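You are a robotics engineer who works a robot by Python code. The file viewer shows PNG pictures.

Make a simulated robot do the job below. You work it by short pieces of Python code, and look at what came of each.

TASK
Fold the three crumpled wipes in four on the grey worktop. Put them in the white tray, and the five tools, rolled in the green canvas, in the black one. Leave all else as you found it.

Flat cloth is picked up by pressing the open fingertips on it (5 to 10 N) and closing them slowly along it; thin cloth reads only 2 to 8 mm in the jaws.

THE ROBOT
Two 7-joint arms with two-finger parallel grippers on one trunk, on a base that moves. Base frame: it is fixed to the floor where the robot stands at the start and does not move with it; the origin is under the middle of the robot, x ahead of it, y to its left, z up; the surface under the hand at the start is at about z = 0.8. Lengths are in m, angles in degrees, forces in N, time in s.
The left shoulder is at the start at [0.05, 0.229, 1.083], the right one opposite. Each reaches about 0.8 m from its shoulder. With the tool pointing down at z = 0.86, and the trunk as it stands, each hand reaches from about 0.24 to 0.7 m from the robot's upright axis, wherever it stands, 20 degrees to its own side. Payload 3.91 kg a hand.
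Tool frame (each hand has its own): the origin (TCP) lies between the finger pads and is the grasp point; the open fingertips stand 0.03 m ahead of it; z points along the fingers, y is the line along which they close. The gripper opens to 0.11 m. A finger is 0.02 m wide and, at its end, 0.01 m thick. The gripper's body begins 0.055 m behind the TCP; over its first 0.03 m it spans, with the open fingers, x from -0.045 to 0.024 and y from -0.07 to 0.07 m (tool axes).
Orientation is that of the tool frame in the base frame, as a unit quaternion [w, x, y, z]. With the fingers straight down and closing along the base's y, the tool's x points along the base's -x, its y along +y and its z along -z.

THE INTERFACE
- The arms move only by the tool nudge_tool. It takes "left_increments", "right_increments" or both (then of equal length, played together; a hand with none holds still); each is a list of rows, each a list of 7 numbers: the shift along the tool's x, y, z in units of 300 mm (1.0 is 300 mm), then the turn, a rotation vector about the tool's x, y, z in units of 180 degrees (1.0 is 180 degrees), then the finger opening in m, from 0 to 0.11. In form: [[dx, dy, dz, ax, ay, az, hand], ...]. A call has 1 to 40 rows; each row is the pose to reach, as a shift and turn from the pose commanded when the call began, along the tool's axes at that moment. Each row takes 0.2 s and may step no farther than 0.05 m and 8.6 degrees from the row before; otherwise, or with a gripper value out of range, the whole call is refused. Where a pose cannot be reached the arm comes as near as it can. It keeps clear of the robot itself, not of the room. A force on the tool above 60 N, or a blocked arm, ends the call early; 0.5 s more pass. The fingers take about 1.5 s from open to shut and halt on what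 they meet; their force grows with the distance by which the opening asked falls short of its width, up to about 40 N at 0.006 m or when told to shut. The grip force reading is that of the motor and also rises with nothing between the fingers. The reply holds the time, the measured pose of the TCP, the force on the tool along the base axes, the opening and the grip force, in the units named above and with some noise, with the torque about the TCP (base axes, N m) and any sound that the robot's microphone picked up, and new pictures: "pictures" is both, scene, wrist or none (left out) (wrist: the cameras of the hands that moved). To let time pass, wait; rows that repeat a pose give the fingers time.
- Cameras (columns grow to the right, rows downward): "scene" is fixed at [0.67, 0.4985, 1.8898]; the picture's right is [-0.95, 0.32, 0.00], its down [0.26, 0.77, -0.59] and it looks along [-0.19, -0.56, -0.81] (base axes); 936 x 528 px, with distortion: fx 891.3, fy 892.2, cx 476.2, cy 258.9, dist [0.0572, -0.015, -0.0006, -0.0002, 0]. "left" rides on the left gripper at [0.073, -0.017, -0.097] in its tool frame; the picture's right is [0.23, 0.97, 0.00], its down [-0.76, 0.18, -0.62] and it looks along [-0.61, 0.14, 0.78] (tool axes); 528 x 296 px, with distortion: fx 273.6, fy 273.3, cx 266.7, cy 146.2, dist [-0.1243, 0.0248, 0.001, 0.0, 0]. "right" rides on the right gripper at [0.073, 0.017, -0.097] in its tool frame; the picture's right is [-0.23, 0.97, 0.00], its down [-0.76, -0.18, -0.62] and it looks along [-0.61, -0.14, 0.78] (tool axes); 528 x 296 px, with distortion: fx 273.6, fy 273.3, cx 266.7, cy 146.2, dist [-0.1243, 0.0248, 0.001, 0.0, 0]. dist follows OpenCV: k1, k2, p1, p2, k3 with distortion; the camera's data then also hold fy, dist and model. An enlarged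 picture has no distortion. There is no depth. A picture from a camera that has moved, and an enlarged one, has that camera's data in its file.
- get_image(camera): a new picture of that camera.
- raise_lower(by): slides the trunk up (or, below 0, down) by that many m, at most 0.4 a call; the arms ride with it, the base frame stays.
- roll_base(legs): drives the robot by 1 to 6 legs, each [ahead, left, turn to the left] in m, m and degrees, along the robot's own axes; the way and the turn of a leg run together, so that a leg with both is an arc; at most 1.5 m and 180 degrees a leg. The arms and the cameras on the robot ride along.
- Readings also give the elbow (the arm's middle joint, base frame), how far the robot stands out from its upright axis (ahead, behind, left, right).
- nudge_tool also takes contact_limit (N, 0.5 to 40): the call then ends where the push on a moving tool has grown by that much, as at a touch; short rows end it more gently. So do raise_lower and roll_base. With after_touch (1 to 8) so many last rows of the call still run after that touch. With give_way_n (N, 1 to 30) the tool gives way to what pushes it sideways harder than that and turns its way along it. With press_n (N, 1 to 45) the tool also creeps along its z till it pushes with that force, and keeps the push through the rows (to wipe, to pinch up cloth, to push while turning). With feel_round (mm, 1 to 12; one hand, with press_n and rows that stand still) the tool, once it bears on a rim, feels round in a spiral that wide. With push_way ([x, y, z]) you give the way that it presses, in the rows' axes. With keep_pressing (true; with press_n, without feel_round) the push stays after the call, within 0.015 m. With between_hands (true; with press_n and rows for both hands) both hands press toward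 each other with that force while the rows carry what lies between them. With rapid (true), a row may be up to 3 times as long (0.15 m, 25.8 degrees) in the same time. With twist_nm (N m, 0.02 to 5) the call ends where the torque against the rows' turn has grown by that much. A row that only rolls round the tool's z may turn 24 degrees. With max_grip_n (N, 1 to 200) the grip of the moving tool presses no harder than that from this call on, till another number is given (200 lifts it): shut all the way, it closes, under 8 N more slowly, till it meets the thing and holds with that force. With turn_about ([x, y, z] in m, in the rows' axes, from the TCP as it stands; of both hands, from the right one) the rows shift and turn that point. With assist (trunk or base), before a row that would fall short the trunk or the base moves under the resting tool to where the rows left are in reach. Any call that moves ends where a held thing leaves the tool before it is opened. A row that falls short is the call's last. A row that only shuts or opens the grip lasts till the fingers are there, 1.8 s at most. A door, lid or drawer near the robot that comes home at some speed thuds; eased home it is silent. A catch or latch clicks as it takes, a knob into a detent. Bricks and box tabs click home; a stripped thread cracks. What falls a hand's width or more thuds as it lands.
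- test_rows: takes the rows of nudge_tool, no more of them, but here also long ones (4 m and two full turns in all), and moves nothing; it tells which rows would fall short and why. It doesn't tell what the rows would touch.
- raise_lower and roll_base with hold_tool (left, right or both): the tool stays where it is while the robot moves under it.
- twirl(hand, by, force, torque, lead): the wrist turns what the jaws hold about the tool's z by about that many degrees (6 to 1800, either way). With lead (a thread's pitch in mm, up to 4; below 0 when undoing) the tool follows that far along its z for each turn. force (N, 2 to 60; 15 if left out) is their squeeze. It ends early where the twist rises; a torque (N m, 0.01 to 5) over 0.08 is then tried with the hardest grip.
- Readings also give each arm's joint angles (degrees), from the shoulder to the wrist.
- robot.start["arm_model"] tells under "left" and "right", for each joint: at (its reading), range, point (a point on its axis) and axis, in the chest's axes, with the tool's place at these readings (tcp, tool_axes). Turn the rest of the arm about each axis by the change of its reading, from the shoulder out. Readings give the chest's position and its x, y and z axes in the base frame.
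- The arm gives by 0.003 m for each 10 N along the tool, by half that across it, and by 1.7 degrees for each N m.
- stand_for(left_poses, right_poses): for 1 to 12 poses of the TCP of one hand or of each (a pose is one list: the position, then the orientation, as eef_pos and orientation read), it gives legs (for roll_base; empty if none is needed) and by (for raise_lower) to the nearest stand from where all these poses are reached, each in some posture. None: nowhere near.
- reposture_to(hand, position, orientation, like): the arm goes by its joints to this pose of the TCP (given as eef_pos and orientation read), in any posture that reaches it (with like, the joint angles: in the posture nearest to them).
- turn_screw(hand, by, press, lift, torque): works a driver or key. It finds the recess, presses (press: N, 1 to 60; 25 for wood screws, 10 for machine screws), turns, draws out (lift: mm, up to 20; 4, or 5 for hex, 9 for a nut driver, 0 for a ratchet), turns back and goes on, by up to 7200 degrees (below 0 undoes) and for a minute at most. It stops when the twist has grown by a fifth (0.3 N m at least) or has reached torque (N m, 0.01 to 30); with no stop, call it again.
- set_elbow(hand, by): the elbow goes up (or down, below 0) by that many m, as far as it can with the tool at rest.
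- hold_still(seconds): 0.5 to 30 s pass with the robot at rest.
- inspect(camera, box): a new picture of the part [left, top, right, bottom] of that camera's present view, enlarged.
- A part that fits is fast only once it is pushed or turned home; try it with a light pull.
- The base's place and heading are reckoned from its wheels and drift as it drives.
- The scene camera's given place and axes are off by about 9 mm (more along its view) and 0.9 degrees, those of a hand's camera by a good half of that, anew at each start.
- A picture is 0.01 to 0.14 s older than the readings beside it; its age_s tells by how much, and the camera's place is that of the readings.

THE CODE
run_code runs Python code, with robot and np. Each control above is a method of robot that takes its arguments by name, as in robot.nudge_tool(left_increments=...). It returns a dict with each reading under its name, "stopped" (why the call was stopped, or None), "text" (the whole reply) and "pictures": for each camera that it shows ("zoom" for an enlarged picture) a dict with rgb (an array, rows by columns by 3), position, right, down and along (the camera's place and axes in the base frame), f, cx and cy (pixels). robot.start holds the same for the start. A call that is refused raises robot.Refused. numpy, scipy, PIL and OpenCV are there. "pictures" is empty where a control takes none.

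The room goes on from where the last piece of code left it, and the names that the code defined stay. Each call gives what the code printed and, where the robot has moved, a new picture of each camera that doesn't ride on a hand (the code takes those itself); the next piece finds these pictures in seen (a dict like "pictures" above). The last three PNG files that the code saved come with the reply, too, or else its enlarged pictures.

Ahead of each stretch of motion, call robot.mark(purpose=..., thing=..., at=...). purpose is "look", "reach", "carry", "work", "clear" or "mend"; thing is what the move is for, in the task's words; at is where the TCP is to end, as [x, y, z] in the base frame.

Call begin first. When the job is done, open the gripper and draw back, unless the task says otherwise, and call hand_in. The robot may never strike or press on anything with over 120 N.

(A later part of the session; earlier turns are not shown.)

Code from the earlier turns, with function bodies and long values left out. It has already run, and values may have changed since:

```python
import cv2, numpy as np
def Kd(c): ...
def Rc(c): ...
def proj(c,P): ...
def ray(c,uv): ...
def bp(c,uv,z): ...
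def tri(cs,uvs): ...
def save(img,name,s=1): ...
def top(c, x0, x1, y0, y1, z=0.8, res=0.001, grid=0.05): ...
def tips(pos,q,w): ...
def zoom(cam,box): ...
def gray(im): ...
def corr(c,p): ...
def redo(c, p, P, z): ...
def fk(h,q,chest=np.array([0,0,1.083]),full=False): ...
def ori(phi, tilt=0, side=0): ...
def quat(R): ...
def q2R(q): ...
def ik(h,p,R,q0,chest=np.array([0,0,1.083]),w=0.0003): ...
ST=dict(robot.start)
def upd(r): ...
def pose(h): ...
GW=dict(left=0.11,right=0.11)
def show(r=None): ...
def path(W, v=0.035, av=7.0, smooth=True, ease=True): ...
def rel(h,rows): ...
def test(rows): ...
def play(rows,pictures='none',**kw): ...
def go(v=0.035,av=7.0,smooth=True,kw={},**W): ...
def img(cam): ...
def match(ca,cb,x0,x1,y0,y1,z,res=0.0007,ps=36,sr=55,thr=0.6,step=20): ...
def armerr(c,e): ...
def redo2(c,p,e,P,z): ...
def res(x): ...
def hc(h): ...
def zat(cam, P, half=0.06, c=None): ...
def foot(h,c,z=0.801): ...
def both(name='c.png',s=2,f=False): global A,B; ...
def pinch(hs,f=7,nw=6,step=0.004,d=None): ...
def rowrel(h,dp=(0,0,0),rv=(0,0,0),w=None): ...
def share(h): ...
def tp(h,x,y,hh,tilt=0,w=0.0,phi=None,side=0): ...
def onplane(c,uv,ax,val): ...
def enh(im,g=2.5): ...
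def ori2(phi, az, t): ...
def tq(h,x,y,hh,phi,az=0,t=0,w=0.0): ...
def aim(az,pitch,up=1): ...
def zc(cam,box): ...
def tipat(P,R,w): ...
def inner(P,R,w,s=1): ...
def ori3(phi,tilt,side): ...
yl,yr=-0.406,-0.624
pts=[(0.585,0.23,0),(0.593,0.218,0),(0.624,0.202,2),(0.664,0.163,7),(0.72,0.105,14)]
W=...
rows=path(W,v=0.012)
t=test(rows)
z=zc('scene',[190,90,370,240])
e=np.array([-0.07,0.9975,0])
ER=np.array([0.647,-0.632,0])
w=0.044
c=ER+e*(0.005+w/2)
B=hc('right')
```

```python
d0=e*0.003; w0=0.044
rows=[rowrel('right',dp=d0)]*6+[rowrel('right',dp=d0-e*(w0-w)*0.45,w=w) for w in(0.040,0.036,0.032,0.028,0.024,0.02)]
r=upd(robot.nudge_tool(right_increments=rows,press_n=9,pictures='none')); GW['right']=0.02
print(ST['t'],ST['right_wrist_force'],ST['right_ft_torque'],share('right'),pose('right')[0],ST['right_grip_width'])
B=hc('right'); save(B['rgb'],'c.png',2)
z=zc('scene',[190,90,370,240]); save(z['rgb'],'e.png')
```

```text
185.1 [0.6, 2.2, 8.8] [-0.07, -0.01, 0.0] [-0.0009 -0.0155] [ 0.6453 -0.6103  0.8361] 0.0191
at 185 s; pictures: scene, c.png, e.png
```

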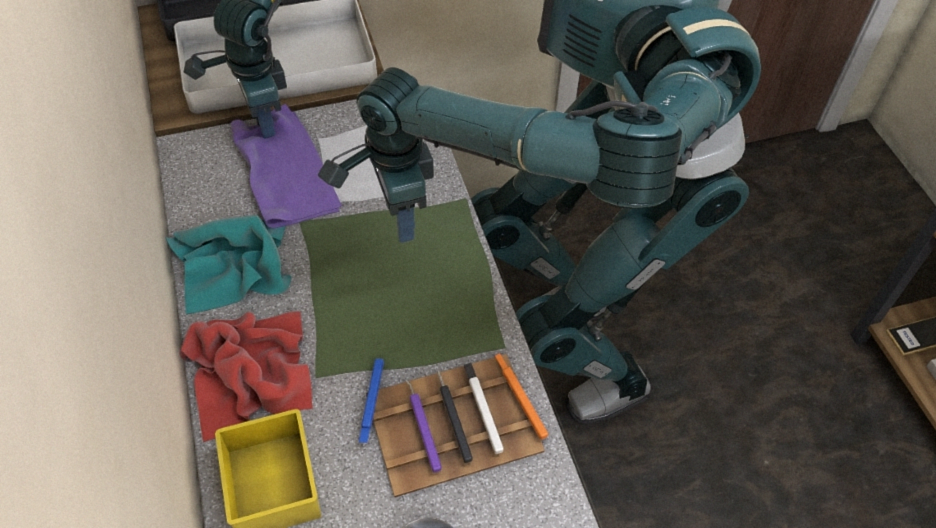

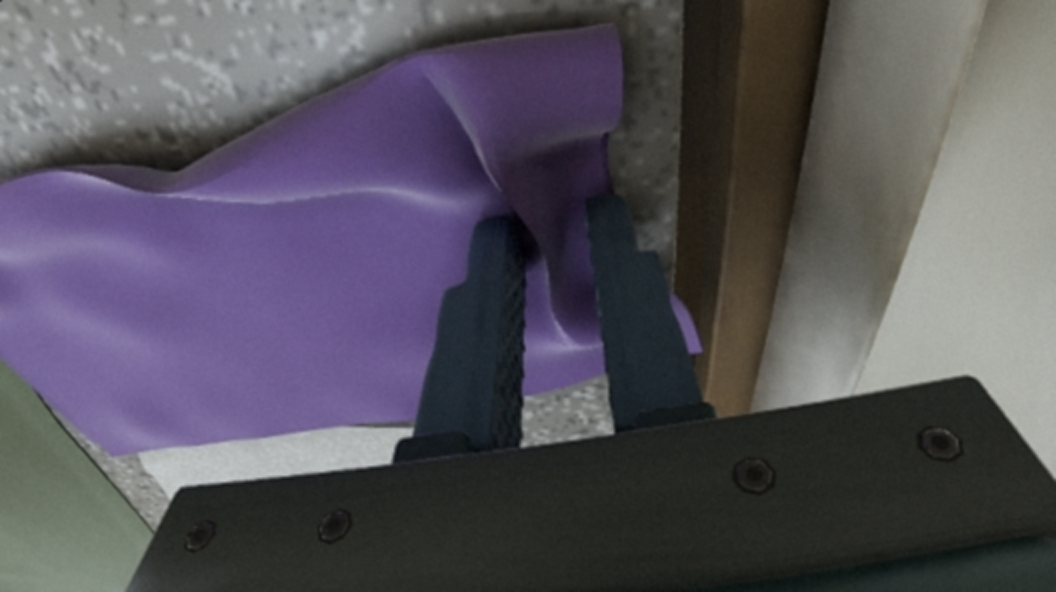

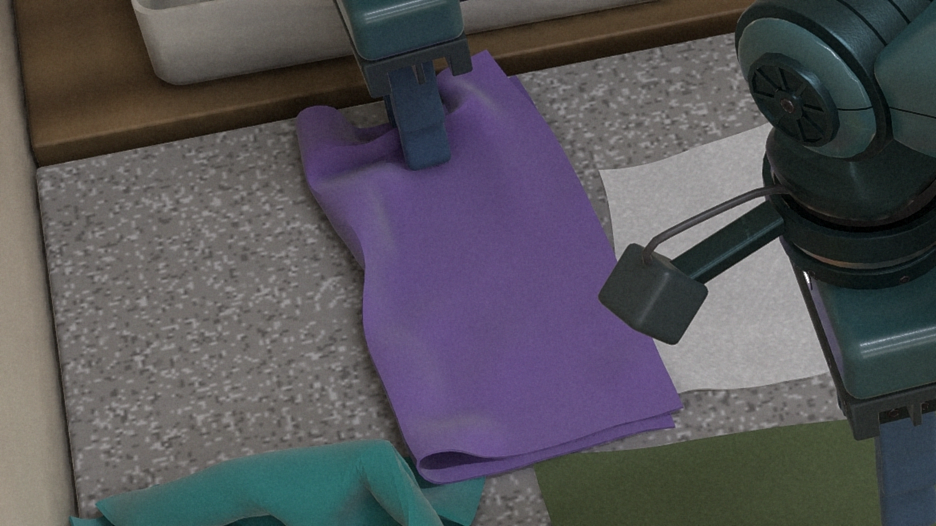

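```python
rows=[rowrel('right',dp=e*(0.02-w)*0.2,w=w) for w in(0.014,0.008,0.0,0.0)]+[rowrel('right',dp=e*0.004,w=0.0)]*2
r=upd(robot.nudge_tool(right_increments=rows,press_n=8,pictures='none')); GW['right']=0.0; show(r)
B=hc('right'); save(B['rgb'],'c.png',2)
z=zc('scene',[190,90,370,240]); save(z['rgb'],'e.png')
save(top(z,0.53,0.78,-0.68,-0.35,0.802,0.0005),'t.png')
```

```text
TXT ["right joints allow a turn about the tool's z of: [140.0, -210.0]"]
left [ 0.5094 -0.2501  0.9615] z [-0.01 -0.   -1.  ] phi -0 w 0.0502 gf 0.0 F [0.3, 0.5, 0.3] elb [0.3202, -0.0289, 1.2208] q [126.7, 42.1, -125.4, 106.8, -66.1, 75.1, 52.3]
right [ 0.6457 -0.609   0.836 ] z [ 0.01  0.   -1.  ] phi 4 w 0.0023 gf 40.2 F [-0.4, -1.2, 7.6] elb [0.417, -0.7879, 1.1061] q [95.3, 23.5, -112.1, 67.7, -77.6, 73.2, 37.9]
t 186.5 base [0.074, -0.4575, 0.6] out [0.67, 0.3, 0.5, 0.41] chest [0.0726, -0.4553, 1.0867]
at 187 s; pictures: scene, c.png, e.png, t.png
```

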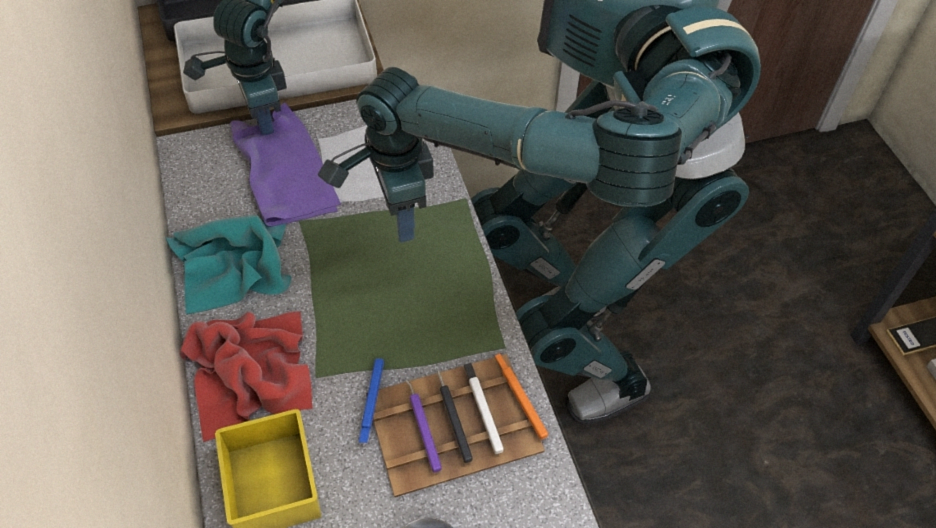

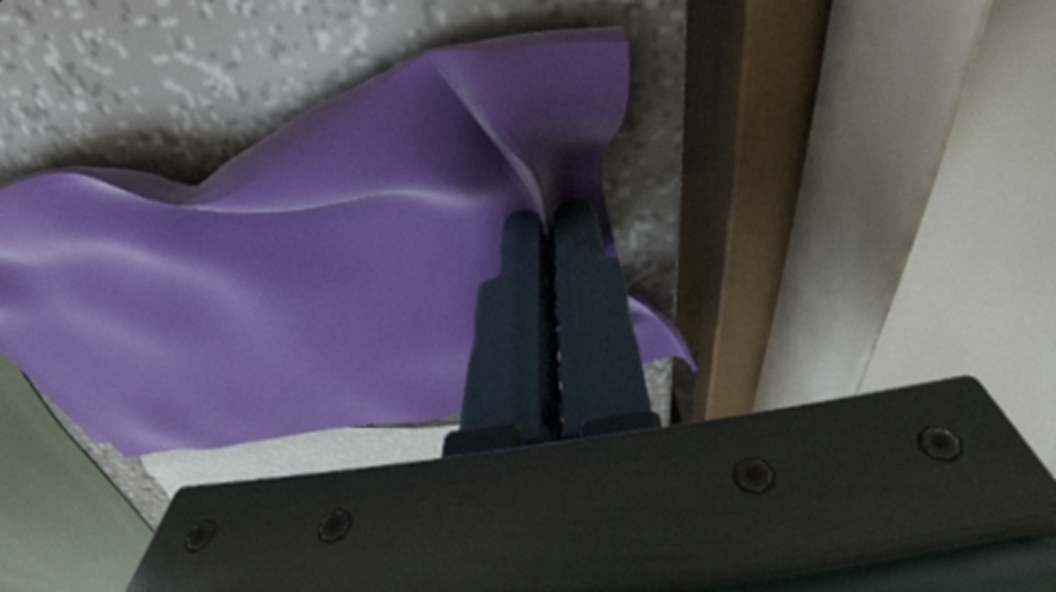

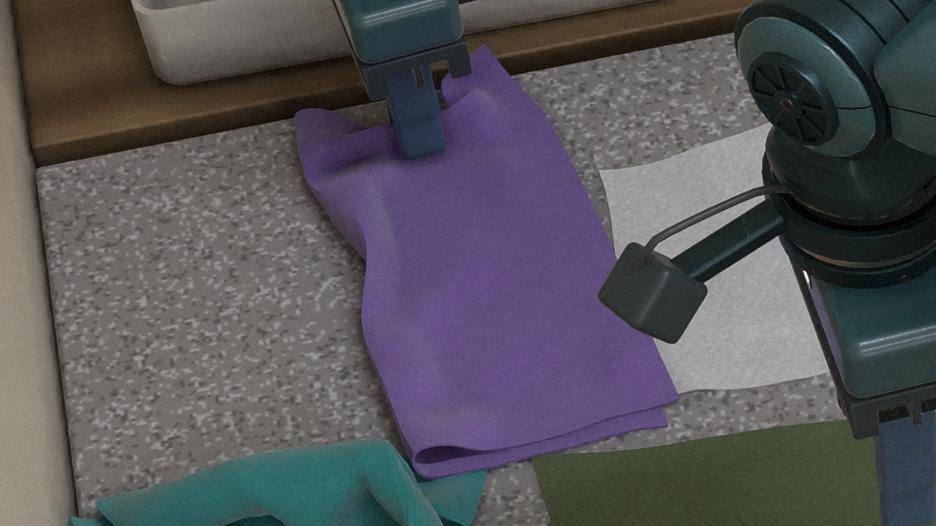

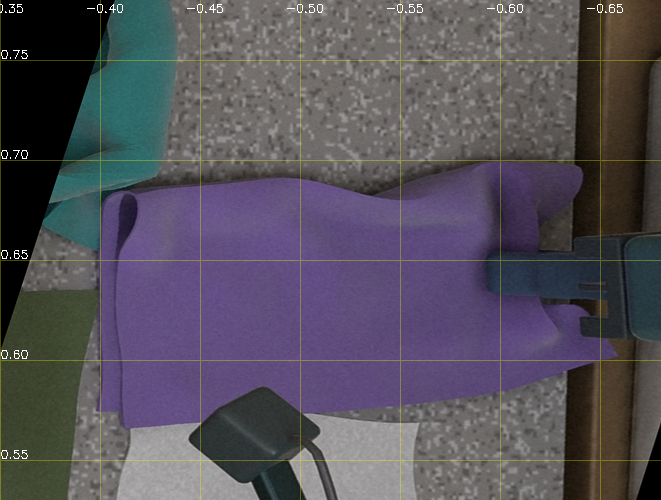

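```python
robot.mark(purpose='work',thing='purple wipe',at=[0.64,-0.595,0.875])
r=go(v=0.012,right=[tq('right',0.644,-0.598,0.04,4)])
B=hc('right'); save(B['rgb'],'c.png',2)
z=zc('scene',[190,80,370,230]); save(z['rgb'],'e.png')
```

```text
TXT ["right joints allow a turn about the tool's z of: [140.0, -210.0]"]
left [ 0.5099 -0.2502  0.9613] z [-0.01 -0.   -1.  ] phi -0 w 0.0502 gf 0.1 F [-0.2, 0.3, 0.7] elb [0.3202, -0.0289, 1.2208] q [126.7, 42.1, -125.3, 106.7, -66.1, 75.1, 52.3]
right [ 0.6435 -0.5979  0.8699] z [-0.  0. -1.] phi 4 w 0.0023 gf 40.2 F [-0.3, 0.1, 0.1] elb [0.4172, -0.7851, 1.122] q [98.4, 22.9, -110.5, 68.4, -75.8, 77.1, 38.8]
t 188.0 base [0.074, -0.4575, 0.6] out [0.67, 0.3, 0.5, 0.4] chest [0.0733, -0.4554, 1.0868]
at 188 s; pictures: scene, c.png, e.png
```

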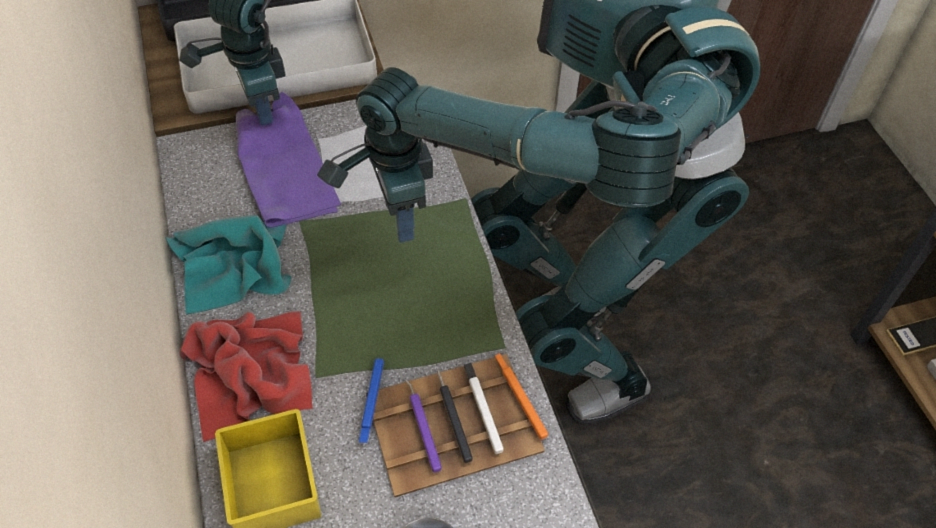

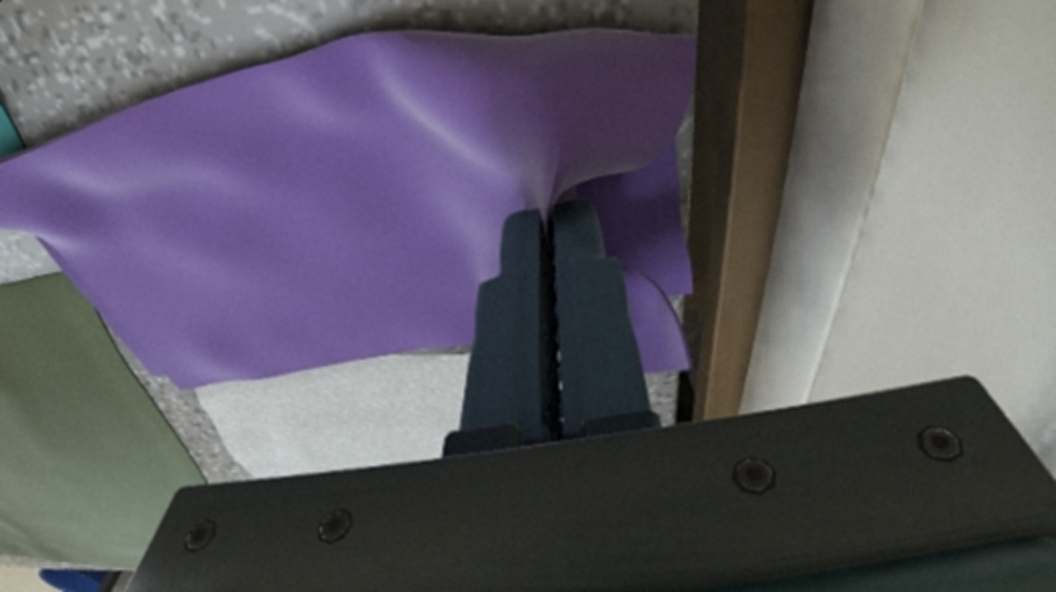

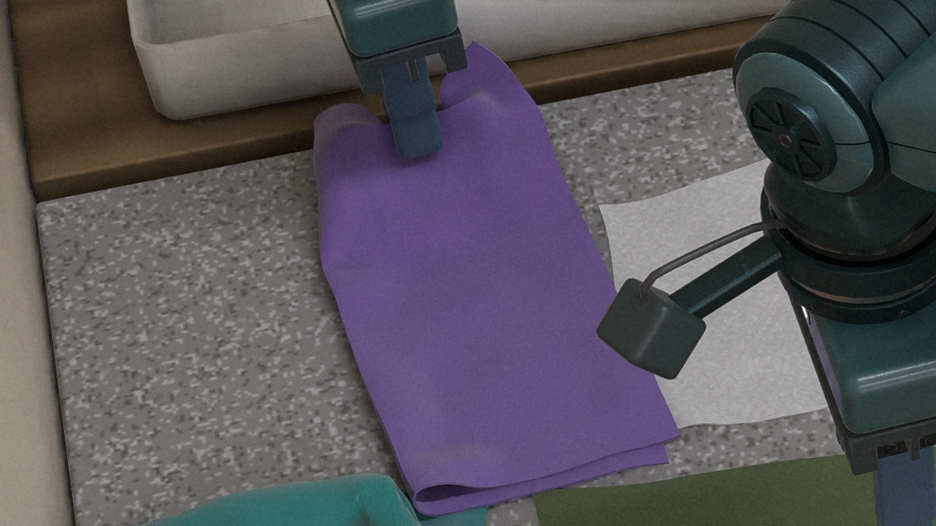

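```python
robot.mark(purpose='mend',thing='purple wipe',at=[0.645,-0.616,0.84])
r=go(v=0.01,right=[tq('right',0.643,-0.597,0.008,4)])
r=play(dict(right=[tq('right',0.644,y,h,3,90,t,w) for y,h,t,w in[(-0.600,0.009,0,0.01),(-0.605,0.012,1,0.024),(-0.611,0.016,2,0.04),(-0.615,0.017,2.7,0.057),(-0.615,0.017,2.7,0.057)]])); show(r)
B=hc('right'); save(foot('right',B,0.805),'c.png',2)
b=zc('right',[250,60,400,190]); save(np.clip(foot('right',b,0.805)*1.4,0,255).astype(np.uint8),'d.png',2)
z=zc('scene',[190,90,370,240]); save(z['rgb'],'e.png')
```

```text
TXT ["right joints allow a turn about the tool's z of: [140.0, -210.0]"]
left [ 0.5099 -0.2501  0.9613] z [-0.01 -0.   -1.  ] phi -0 w 0.0502 gf 0.1 F [0.0, 0.4, 0.4] elb [0.3202, -0.0289, 1.2208] q [126.7, 42.1, -125.4, 106.7, -66.1, 75.1, 52.3]
right [ 0.6432 -0.5968  0.8415] z [-0.01  0.   -1.  ] phi 4 w 0.0023 gf 40.0 F [-0.2, 0.1, 0.2] elb [0.4191, -0.7821, 1.1082] q [95.6, 22.3, -111.3, 67.6, -77.2, 74.5, 39.4]
t 189.6 base [0.074, -0.4575, 0.6] out [0.67, 0.3, 0.5, 0.4] chest [0.0732, -0.4554, 1.0868]
TXT ["right joints allow a turn about the tool's z of: [140.0, -210.0]"]
left [ 0.5099 -0.2502  0.9613] z [-0.01 -0.   -1.  ] phi -0 w 0.0502 gf 0.0 F [0.1, 0.4, 0.5] elb [0.3202, -0.0289, 1.2208] q [126.7, 42.1, -125.4, 106.7, -66.1, 75.1, 52.3]
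right [ 0.6435 -0.6158  0.8514] z [ 0.01  0.04 -1.  ] phi 3 w 0.0571 gf 0.0 F [-0.2, 0.2, 0.2] elb [0.4111, -0.803, 1.111] q [96.4, 26.4, -110.4, 70.0, -76.6, 73.7, 37.9]
t 190.9 base [0.074, -0.4575, 0.6] out [0.67, 0.3, 0.5, 0.42] chest [0.0732, -0.4555, 1.0868]
at 191 s; pictures: scene, c.png, d.png, e.png
```

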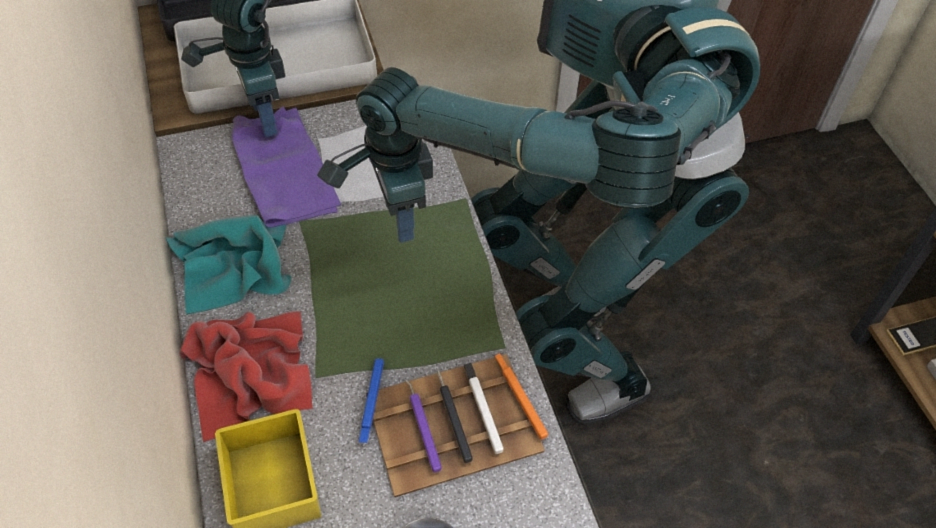

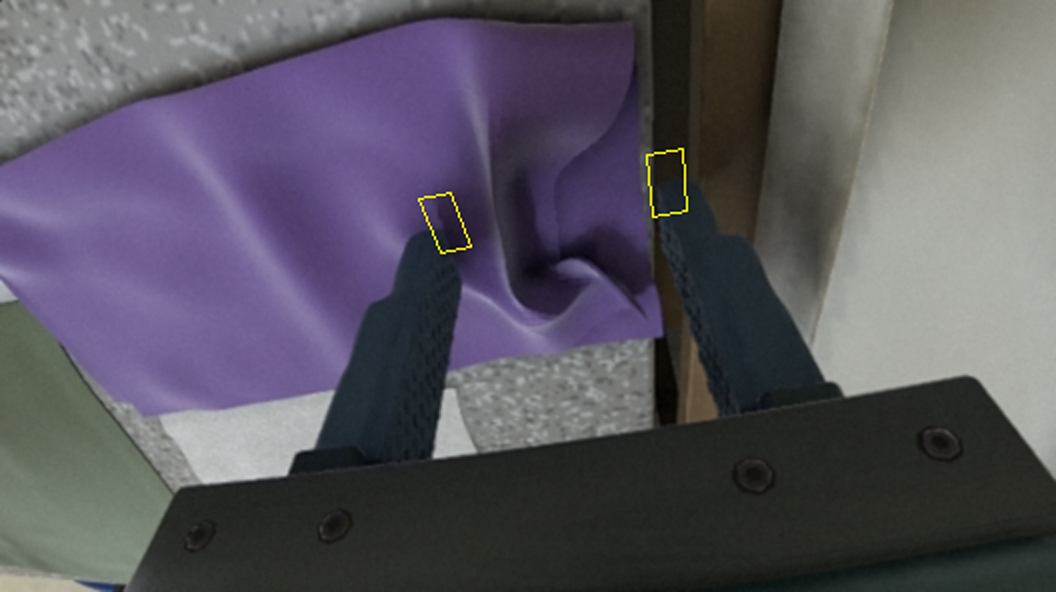

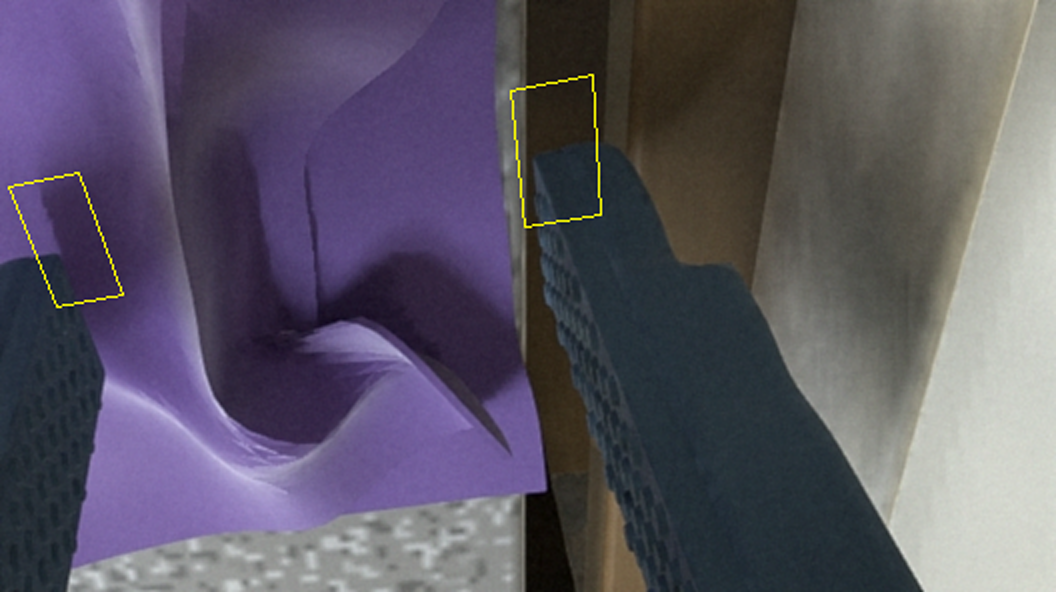

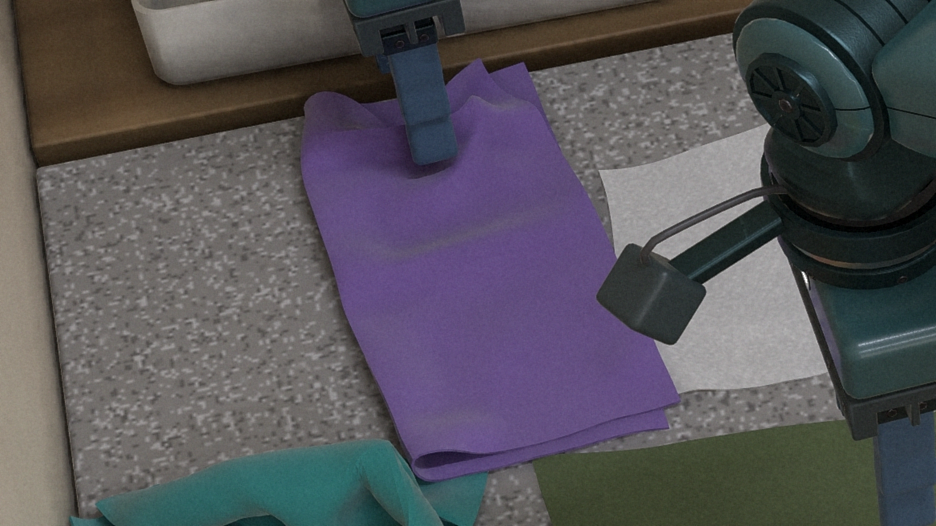

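```python
r=upd(robot.nudge_tool(right_increments=[rowrel('right',dp=(0,0.0005,-0.009))]+[rowrel('right',dp=(0,0.0005,-0.011))]*6,press_n=8,pictures='none'))
print(ST['t'],ST['right_wrist_force'],ST['right_ft_torque'],share('right'),pose('right')[0])
w0=0.057
rows=[rowrel('right',dp=e*(w0-w)*0.5,w=w) for w in(0.053,0.049,0.045,0.041,0.037,0.033)]
r=upd(robot.nudge_tool(right_increments=rows,press_n=8,pictures='none')); GW['right']=0.033
print(ST['t'],ST['right_wrist_force'],ST['right_ft_torque'],share('right'),pose('right')[0],ST['right_grip_width'])
B=hc('right'); save(B['rgb'],'c.png',2)
b=zc('right',[200,50,380,170]); save(np.clip(b['rgb']*1.4,0,255).astype(np.uint8),'d.png',2)
```

```text
192.4 [-2.0, -1.0, 7.9] [-0.06, 0.05, -0.01] [ 0.0013 -0.0038] [ 0.6437 -0.6158  0.8348]
194.0 [-0.5, -1.6, 7.3] [0.06, -0.01, 0.0] [0.0034 0.0148] [ 0.6434 -0.6042  0.835 ] 0.0313
at 194 s; pictures: scene, c.png, d.png
```

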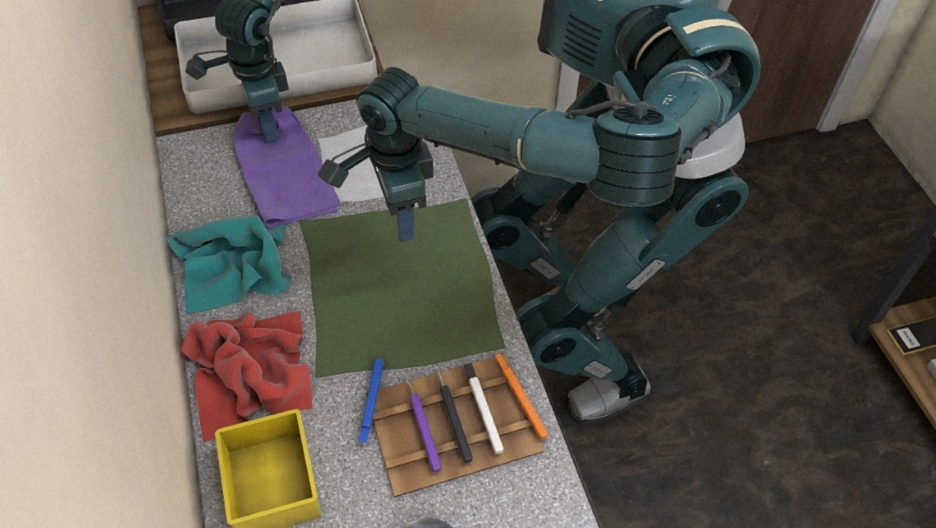

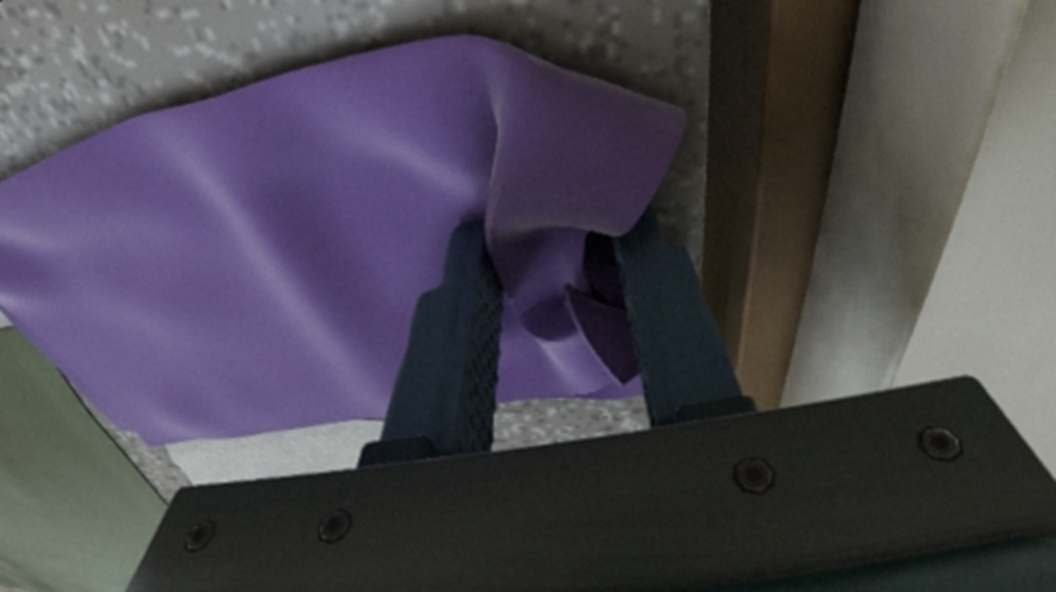

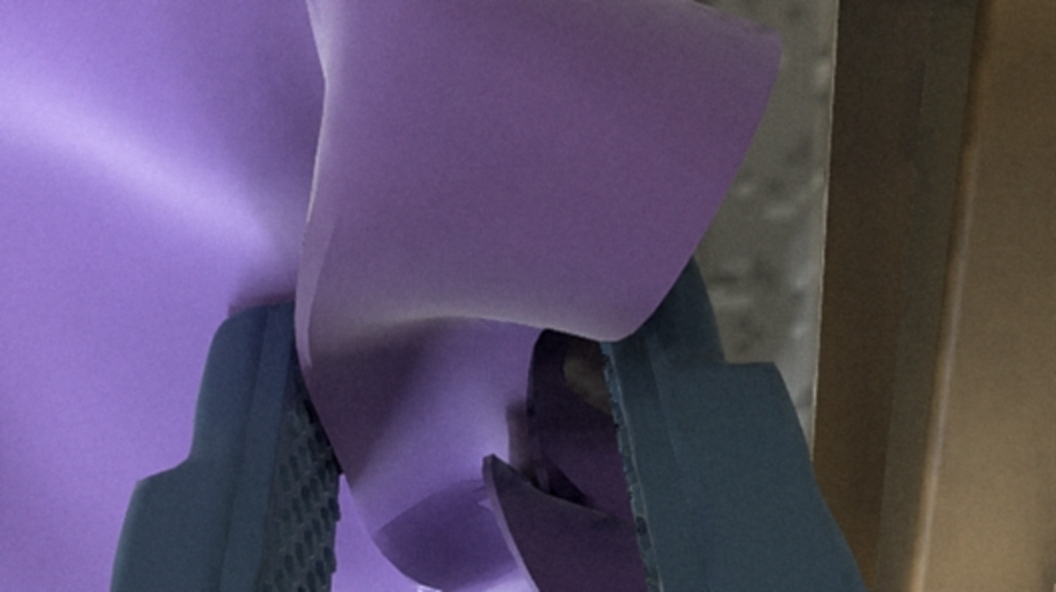

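```python
w0=0.033
rows=[rowrel('right',dp=e*(w0-w)*0.3,rv=((w0-w)*60,0,0),w=w) for w in(0.028,0.023,0.018,0.013,0.007,0.0,0.0,0.0)]
r=upd(robot.nudge_tool(right_increments=rows,press_n=7,pictures='none')); GW['right']=0.0; show(r)
robot.mark(purpose='work',thing='purple wipe',at=[0.64,-0.57,0.895])
r=go(v=0.012,right=[tq('right',0.641,-0.575,0.06,3)])
B=hc('right'); save(B['rgb'],'c.png',2)
z=zc('scene',[190,70,370,230]); save(z['rgb'],'e.png')
```

```text
TXT ["right joints allow a turn about the tool's z of: [140.0, -210.0]"]
left [ 0.5095 -0.2502  0.9615] z [-0.01 -0.   -1.  ] phi -0 w 0.0502 gf 0.0 F [-0.2, 0.7, 0.6] elb [0.3202, -0.0289, 1.2208] q [126.7, 42.1, -125.4, 106.8, -66.1, 75.1, 52.3]
right [ 0.6426 -0.5939  0.8353] z [ 0.01  0.08 -1.  ] phi 3 w 0.0038 gf 39.7 F [0.2, -1.7, 7.3] elb [0.4159, -0.792, 1.1001] q [93.9, 24.4, -109.4, 68.7, -76.6, 71.5, 39.0]
t 195.8 base [0.0741, -0.4575, 0.6] out [0.67, 0.3, 0.5, 0.41] chest [0.0727, -0.4554, 1.0866]
TXT ["right joints allow a turn about the tool's z of: [130.0, -210.0]"]
left [ 0.51   -0.2502  0.9612] z [-0.01 -0.   -1.  ] phi -0 w 0.0502 gf 0.1 F [-0.1, 0.6, 0.4] elb [0.3202, -0.0289, 1.2208] q [126.7, 42.1, -125.3, 106.7, -66.1, 75.1, 52.3]
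right [ 0.6404 -0.5745  0.8902] z [-0.01 -0.01 -1.  ] phi 3 w 0.0038 gf 40.3 F [-0.1, 0.5, 0.0] elb [0.42, -0.771, 1.1298] q [99.7, 20.2, -108.8, 68.1, -75.6, 79.8, 42.4]
t 197.7 base [0.074, -0.4575, 0.6] out [0.67, 0.3, 0.5, 0.39] chest [0.0732, -0.4554, 1.0868]
at 198 s; pictures: scene, c.png, e.png
```

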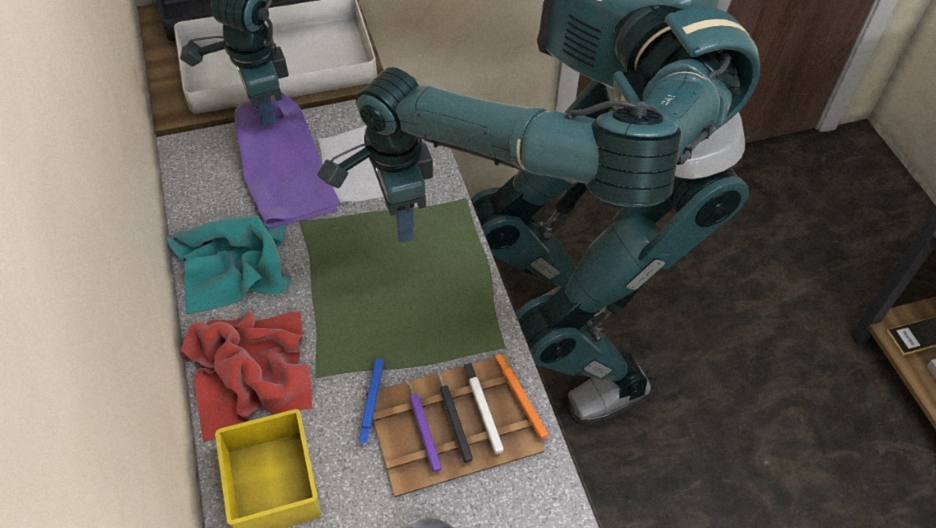

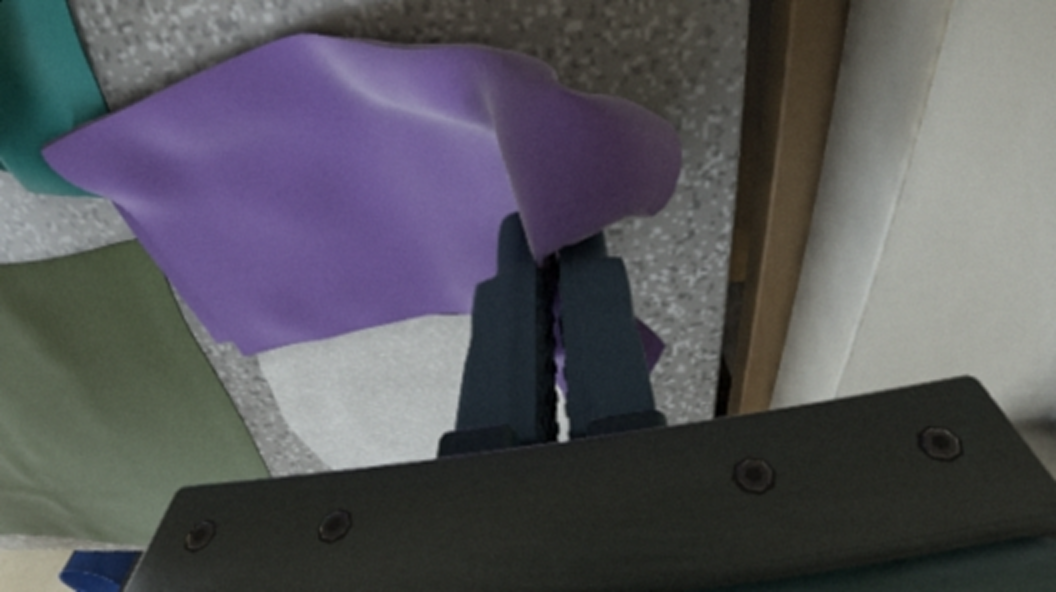

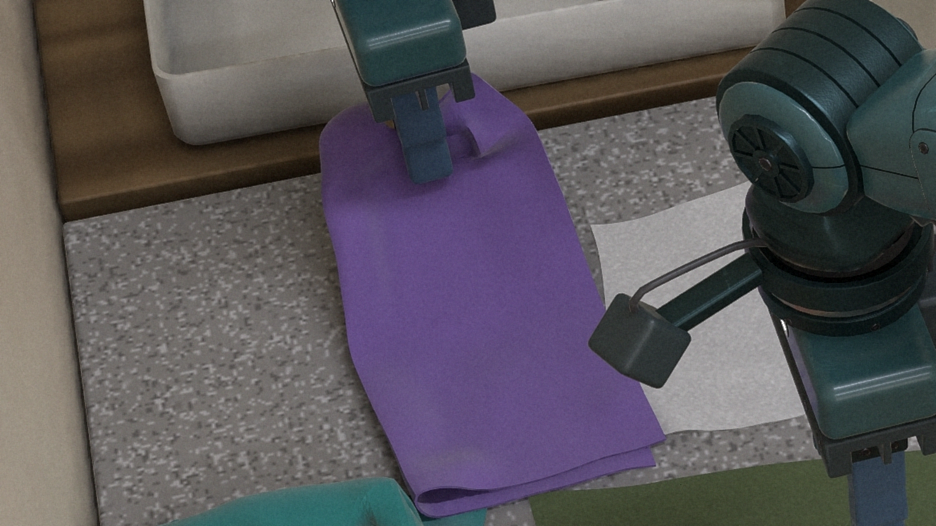

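```python
r=upd(robot.roll_base(legs=[[0.0,0.085,0]],hold_tool='right')); show(r)
robot.mark(purpose='work',thing='purple wipe',at=[0.63,-0.44,0.85])
W=dict(right=[tq('right',0.637,-0.535,0.070,3,-87,18),tq('right',0.633,-0.495,0.058,3,-87,36)])
rows=path(W,v=0.01,av=5); t=test(rows); print(t)
if 'every' in t: r=play(rows); show(r)
B=hc('right'); save(B['rgb'],'c.png',2)
z=zc('scene',[190,90,370,240]); save(z['rgb'],'e.png')
```

```text
left [ 0.5098 -0.1643  0.9614] z [-0.01 -0.   -1.  ] phi -0 w 0.0502 gf 0.1 F [-0.4, 0.7, 0.3] elb [0.32, 0.0579, 1.2213] q [126.7, 42.2, -125.4, 106.8, -66.1, 75.1, 52.2]
right [ 0.6404 -0.5742  0.8904] z [-0.   -0.01 -1.  ] phi 3 w 0.0038 gf 40.3 F [-0.1, 0.2, 0.3] elb [0.3961, -0.7409, 1.13] q [100.4, 31.3, -109.4, 71.9, -77.2, 80.0, 35.3]
t 200.0 base [0.075, -0.3722, 0.4] out [0.67, 0.3, 0.5, 0.44] chest [0.0726, -0.3692, 1.0867]
every row is in reach
TXT ["right joints allow a turn about the tool's z of: [120.0, -220.0]"]
left [ 0.5098 -0.1639  0.9613] z [-0.01 -0.   -1.  ] phi -0 w 0.0502 gf 0.1 F [0.3, 0.5, 0.6] elb [0.32, 0.0579, 1.2213] q [126.7, 42.1, -125.4, 106.8, -66.1, 75.1, 52.3]
right [ 0.6325 -0.4769  0.8863] z [ 0.03 -0.59 -0.81] phi 3 w 0.0038 gf 40.0 F [-0.1, 0.1, 0.0] elb [0.4309, -0.575, 1.1301] q [99.9, -0.6, -120.6, 56.8, -87.3, 98.4, 50.0]
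t 202.7 base [0.075, -0.3722, 0.4] out [0.66, 0.3, 0.5, 0.3] chest [0.0726, -0.3687, 1.0867]
at 203 s; pictures: scene, c.png, e.png
```

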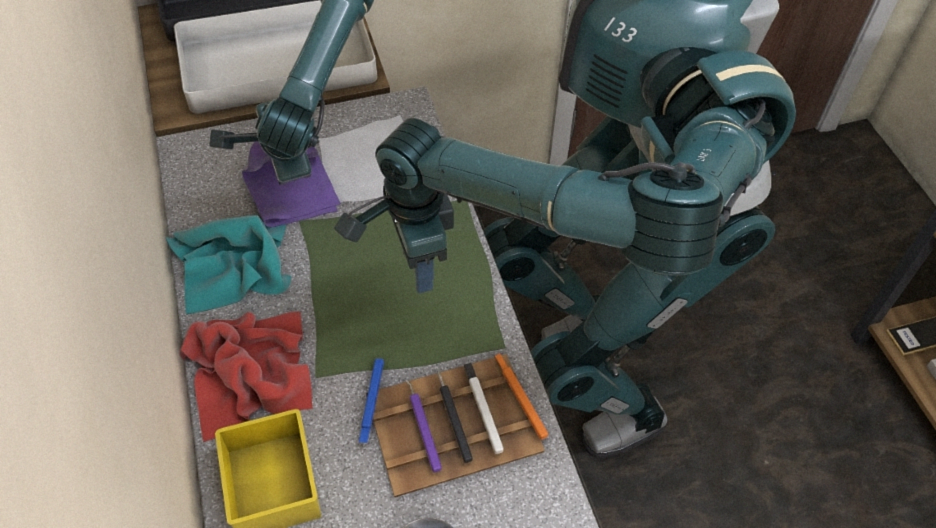

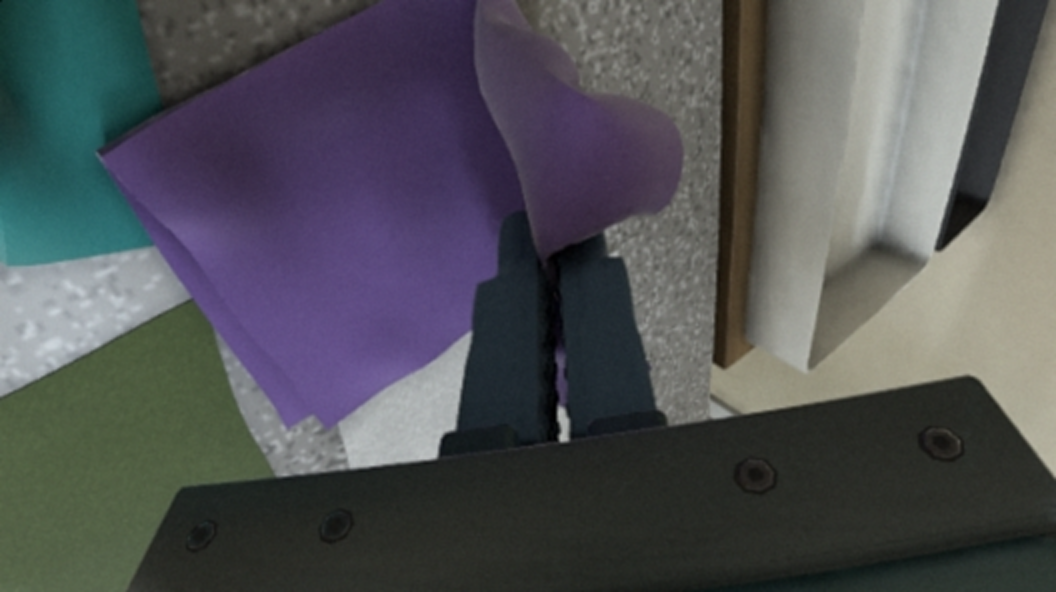

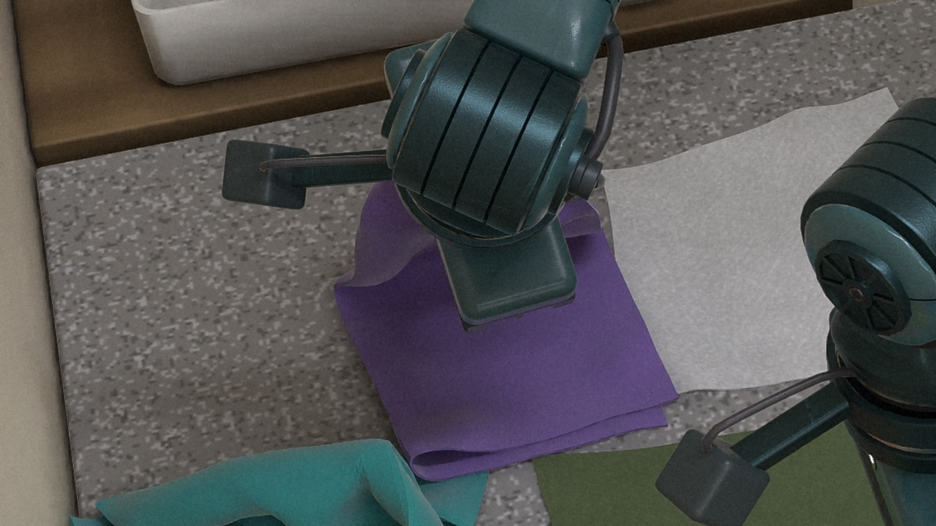

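```python
for tl in(58,52,46):
    W=dict(right=[tq('right',0.630,-0.472,0.044,3,-84,(36+tl)/2),tq('right',0.628,-0.455,0.028,3,-82,tl)])
    rows=path(W,v=0.009,av=5); t=test(rows); print(tl,t[:150])
    if 'every' in t: r=play(rows); show(r); break
B=hc('right'); save(B['rgb'],'c.png',2)
z=zc('scene',[190,110,370,250]); save(z['rgb'],'e.png')
```

```text
58 every row is in reach
TXT ["right joints allow a turn about the tool's z of: [120.0, -220.0]"]
left [ 0.5097 -0.164   0.9614] z [-0.01 -0.   -1.  ] phi -0 w 0.0502 gf 0.0 F [0.6, 0.4, 0.9] elb [0.319, 0.0579, 1.2209] q [126.7, 42.1, -125.3, 106.7, -66.1, 75.1, 52.2]
right [ 0.6231 -0.4294  0.848 ] z [ 0.12 -0.84 -0.53] phi 6 w 0.0038 gf 39.4 F [-0.1, -0.3, 0.3] elb [0.4081, -0.475, 1.0559] q [86.4, -20.1, -127.8, 34.8, -102.1, 108.5, 48.7]
t 205.1 base [0.075, -0.3722, 0.4] out [0.64, 0.3, 0.5, 0.3] chest [0.0725, -0.3689, 1.0863]
at 205 s; pictures: scene, c.png, e.png
```

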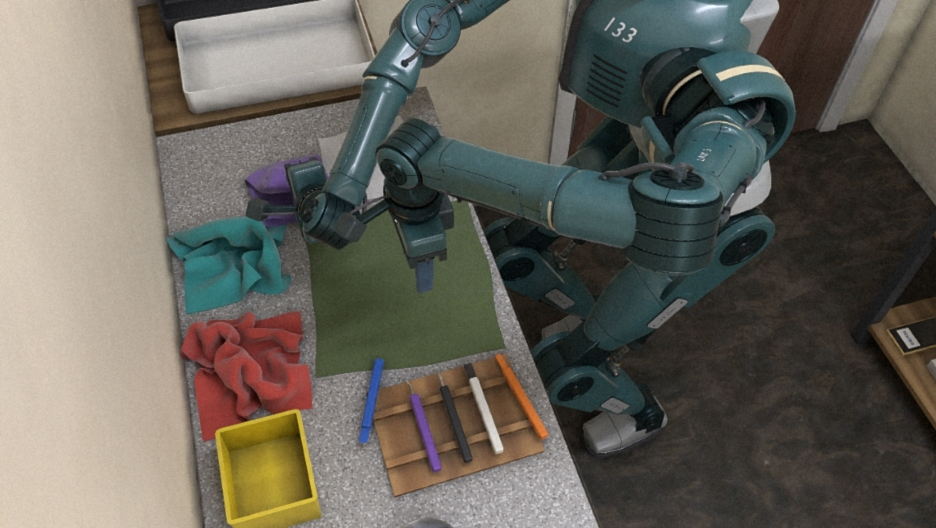

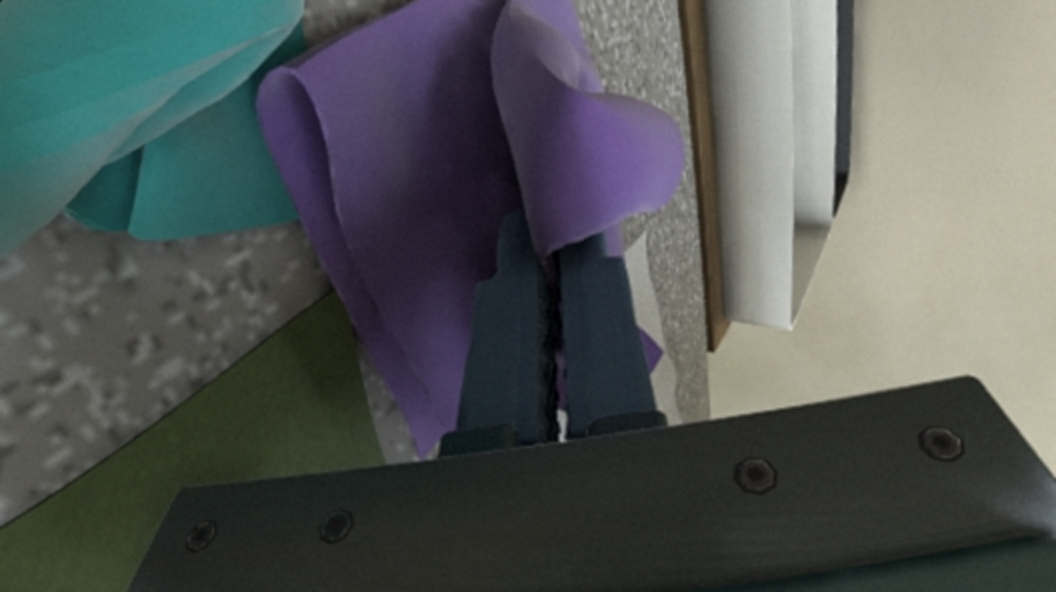

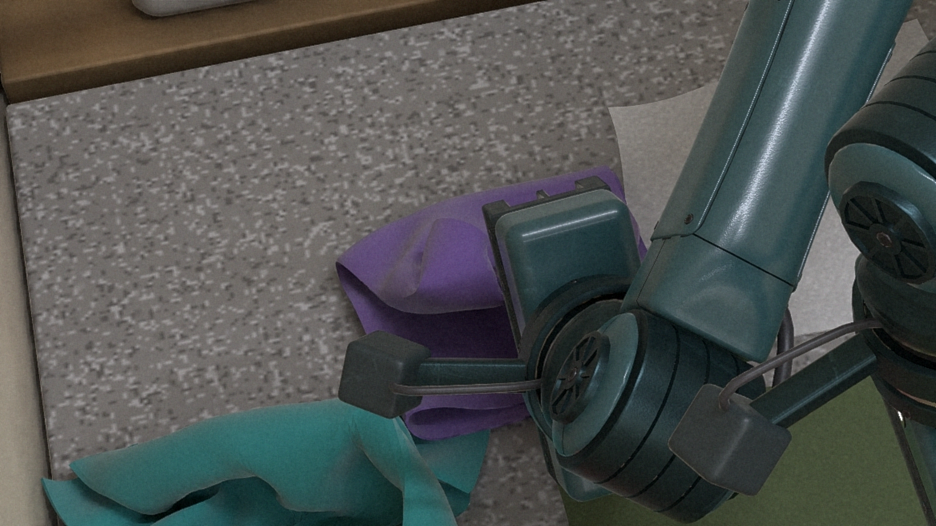

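```python
robot.mark(purpose='clear',thing='purple wipe',at=[0.62,-0.45,0.95])
p,R=pose('right'); upv=R[:,1]*np.sign(R[2,1])
rows=[(p+upv*(w-0.004)/2+d,R,w) for w,d in[(0.012,np.zeros(3)),(0.022,np.zeros(3)),(0.034,np.array([0,0.004,-0.002])),(0.034,np.array([-0.001,0.014,-0.003])),(0.034,np.array([-0.002,0.026,-0.003])),(0.034,np.array([-0.003,0.038,0.0])),(0.034,np.array([-0.003,0.046,0.006]))]]
print(test(dict(right=rows))[:200]); r=play(dict(right=rows)); show(r)
B=hc('right'); save(B['rgb'],'d.png',2)
W=dict(right=[tq('right',0.62,-0.405,0.085,4,-82,38,0.04),tq('right',0.625,-0.44,0.12,2,-82,15,0.05),tq('right',0.63,-0.49,0.13,0,0,0,0.055)])
rows=path(W,v=0.03,av=7); t=test(rows); print(t[:200])
if 'every' in t: r=play(rows); show(r)
B=hc('right'); save(B['rgb'],'c.png',2)
z=zc('scene',[210,130,370,245]); save(z['rgb'],'e.png')
```

```text
right hand would fall short: row 6, 7 (row 6: joint 2 at its end (1 is at the shoulder); short by 0.008 m and 0.0 degrees; no clear posture reaches the last pose from here; it does with the base 0.071
TXT ['right hand out of reach, approached as far as the arm can: row 6 (row 6: joint 2 at its end (1 is at the shoulder); short by 0.008 m and 0.0 degrees)', "right joints allow a turn about the tool's z of: [130.0, -210.0]"]
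left [ 0.5098 -0.164   0.9612] z [-0.01 -0.   -1.  ] phi -0 w 0.0502 gf 0.1 F [-0.3, 0.4, 0.3] elb [0.3198, 0.058, 1.222] q [126.5, 42.1, -125.5, 106.8, -66.3, 74.9, 52.3]
right [ 0.621  -0.4081  0.8588] z [ 0.12 -0.84 -0.53] phi 6 w 0.0342 gf 0.1 F [0.2, -0.2, 0.1] elb [0.397, -0.458, 1.0399] q [81.8, -23.0, -115.1, 27.4, -116.9, 112.8, 44.1]
t 206.9 base [0.075, -0.3722, 0.4] out [0.64, 0.3, 0.5, 0.3] chest [0.0725, -0.3689, 1.0885]
every row is in reach
TXT ["right joints allow a turn about the tool's z of: [120.0, -220.0]"]
left [ 0.5098 -0.1638  0.9613] z [-0.01 -0.   -1.  ] phi -0 w 0.0502 gf 0.0 F [-0.3, 0.7, 0.6] elb [0.3191, 0.058, 1.2212] q [126.7, 42.2, -125.3, 106.7, -66.1, 75.1, 52.2]
right [ 0.6296 -0.4887  0.9648] z [-0. -0. -1.] phi -0 w 0.0551 gf 0.2 F [0.0, 0.0, 0.2] elb [0.4149, -0.6971, 1.13] q [98.6, 22.8, -91.6, 70.2, -83.1, 94.4, 48.0]
t 209.5 base [0.075, -0.3722, 0.4] out [0.66, 0.3, 0.5, 0.39] chest [0.0726, -0.369, 1.0862]
at 209 s; pictures: scene, d.png, c.png, e.png
```

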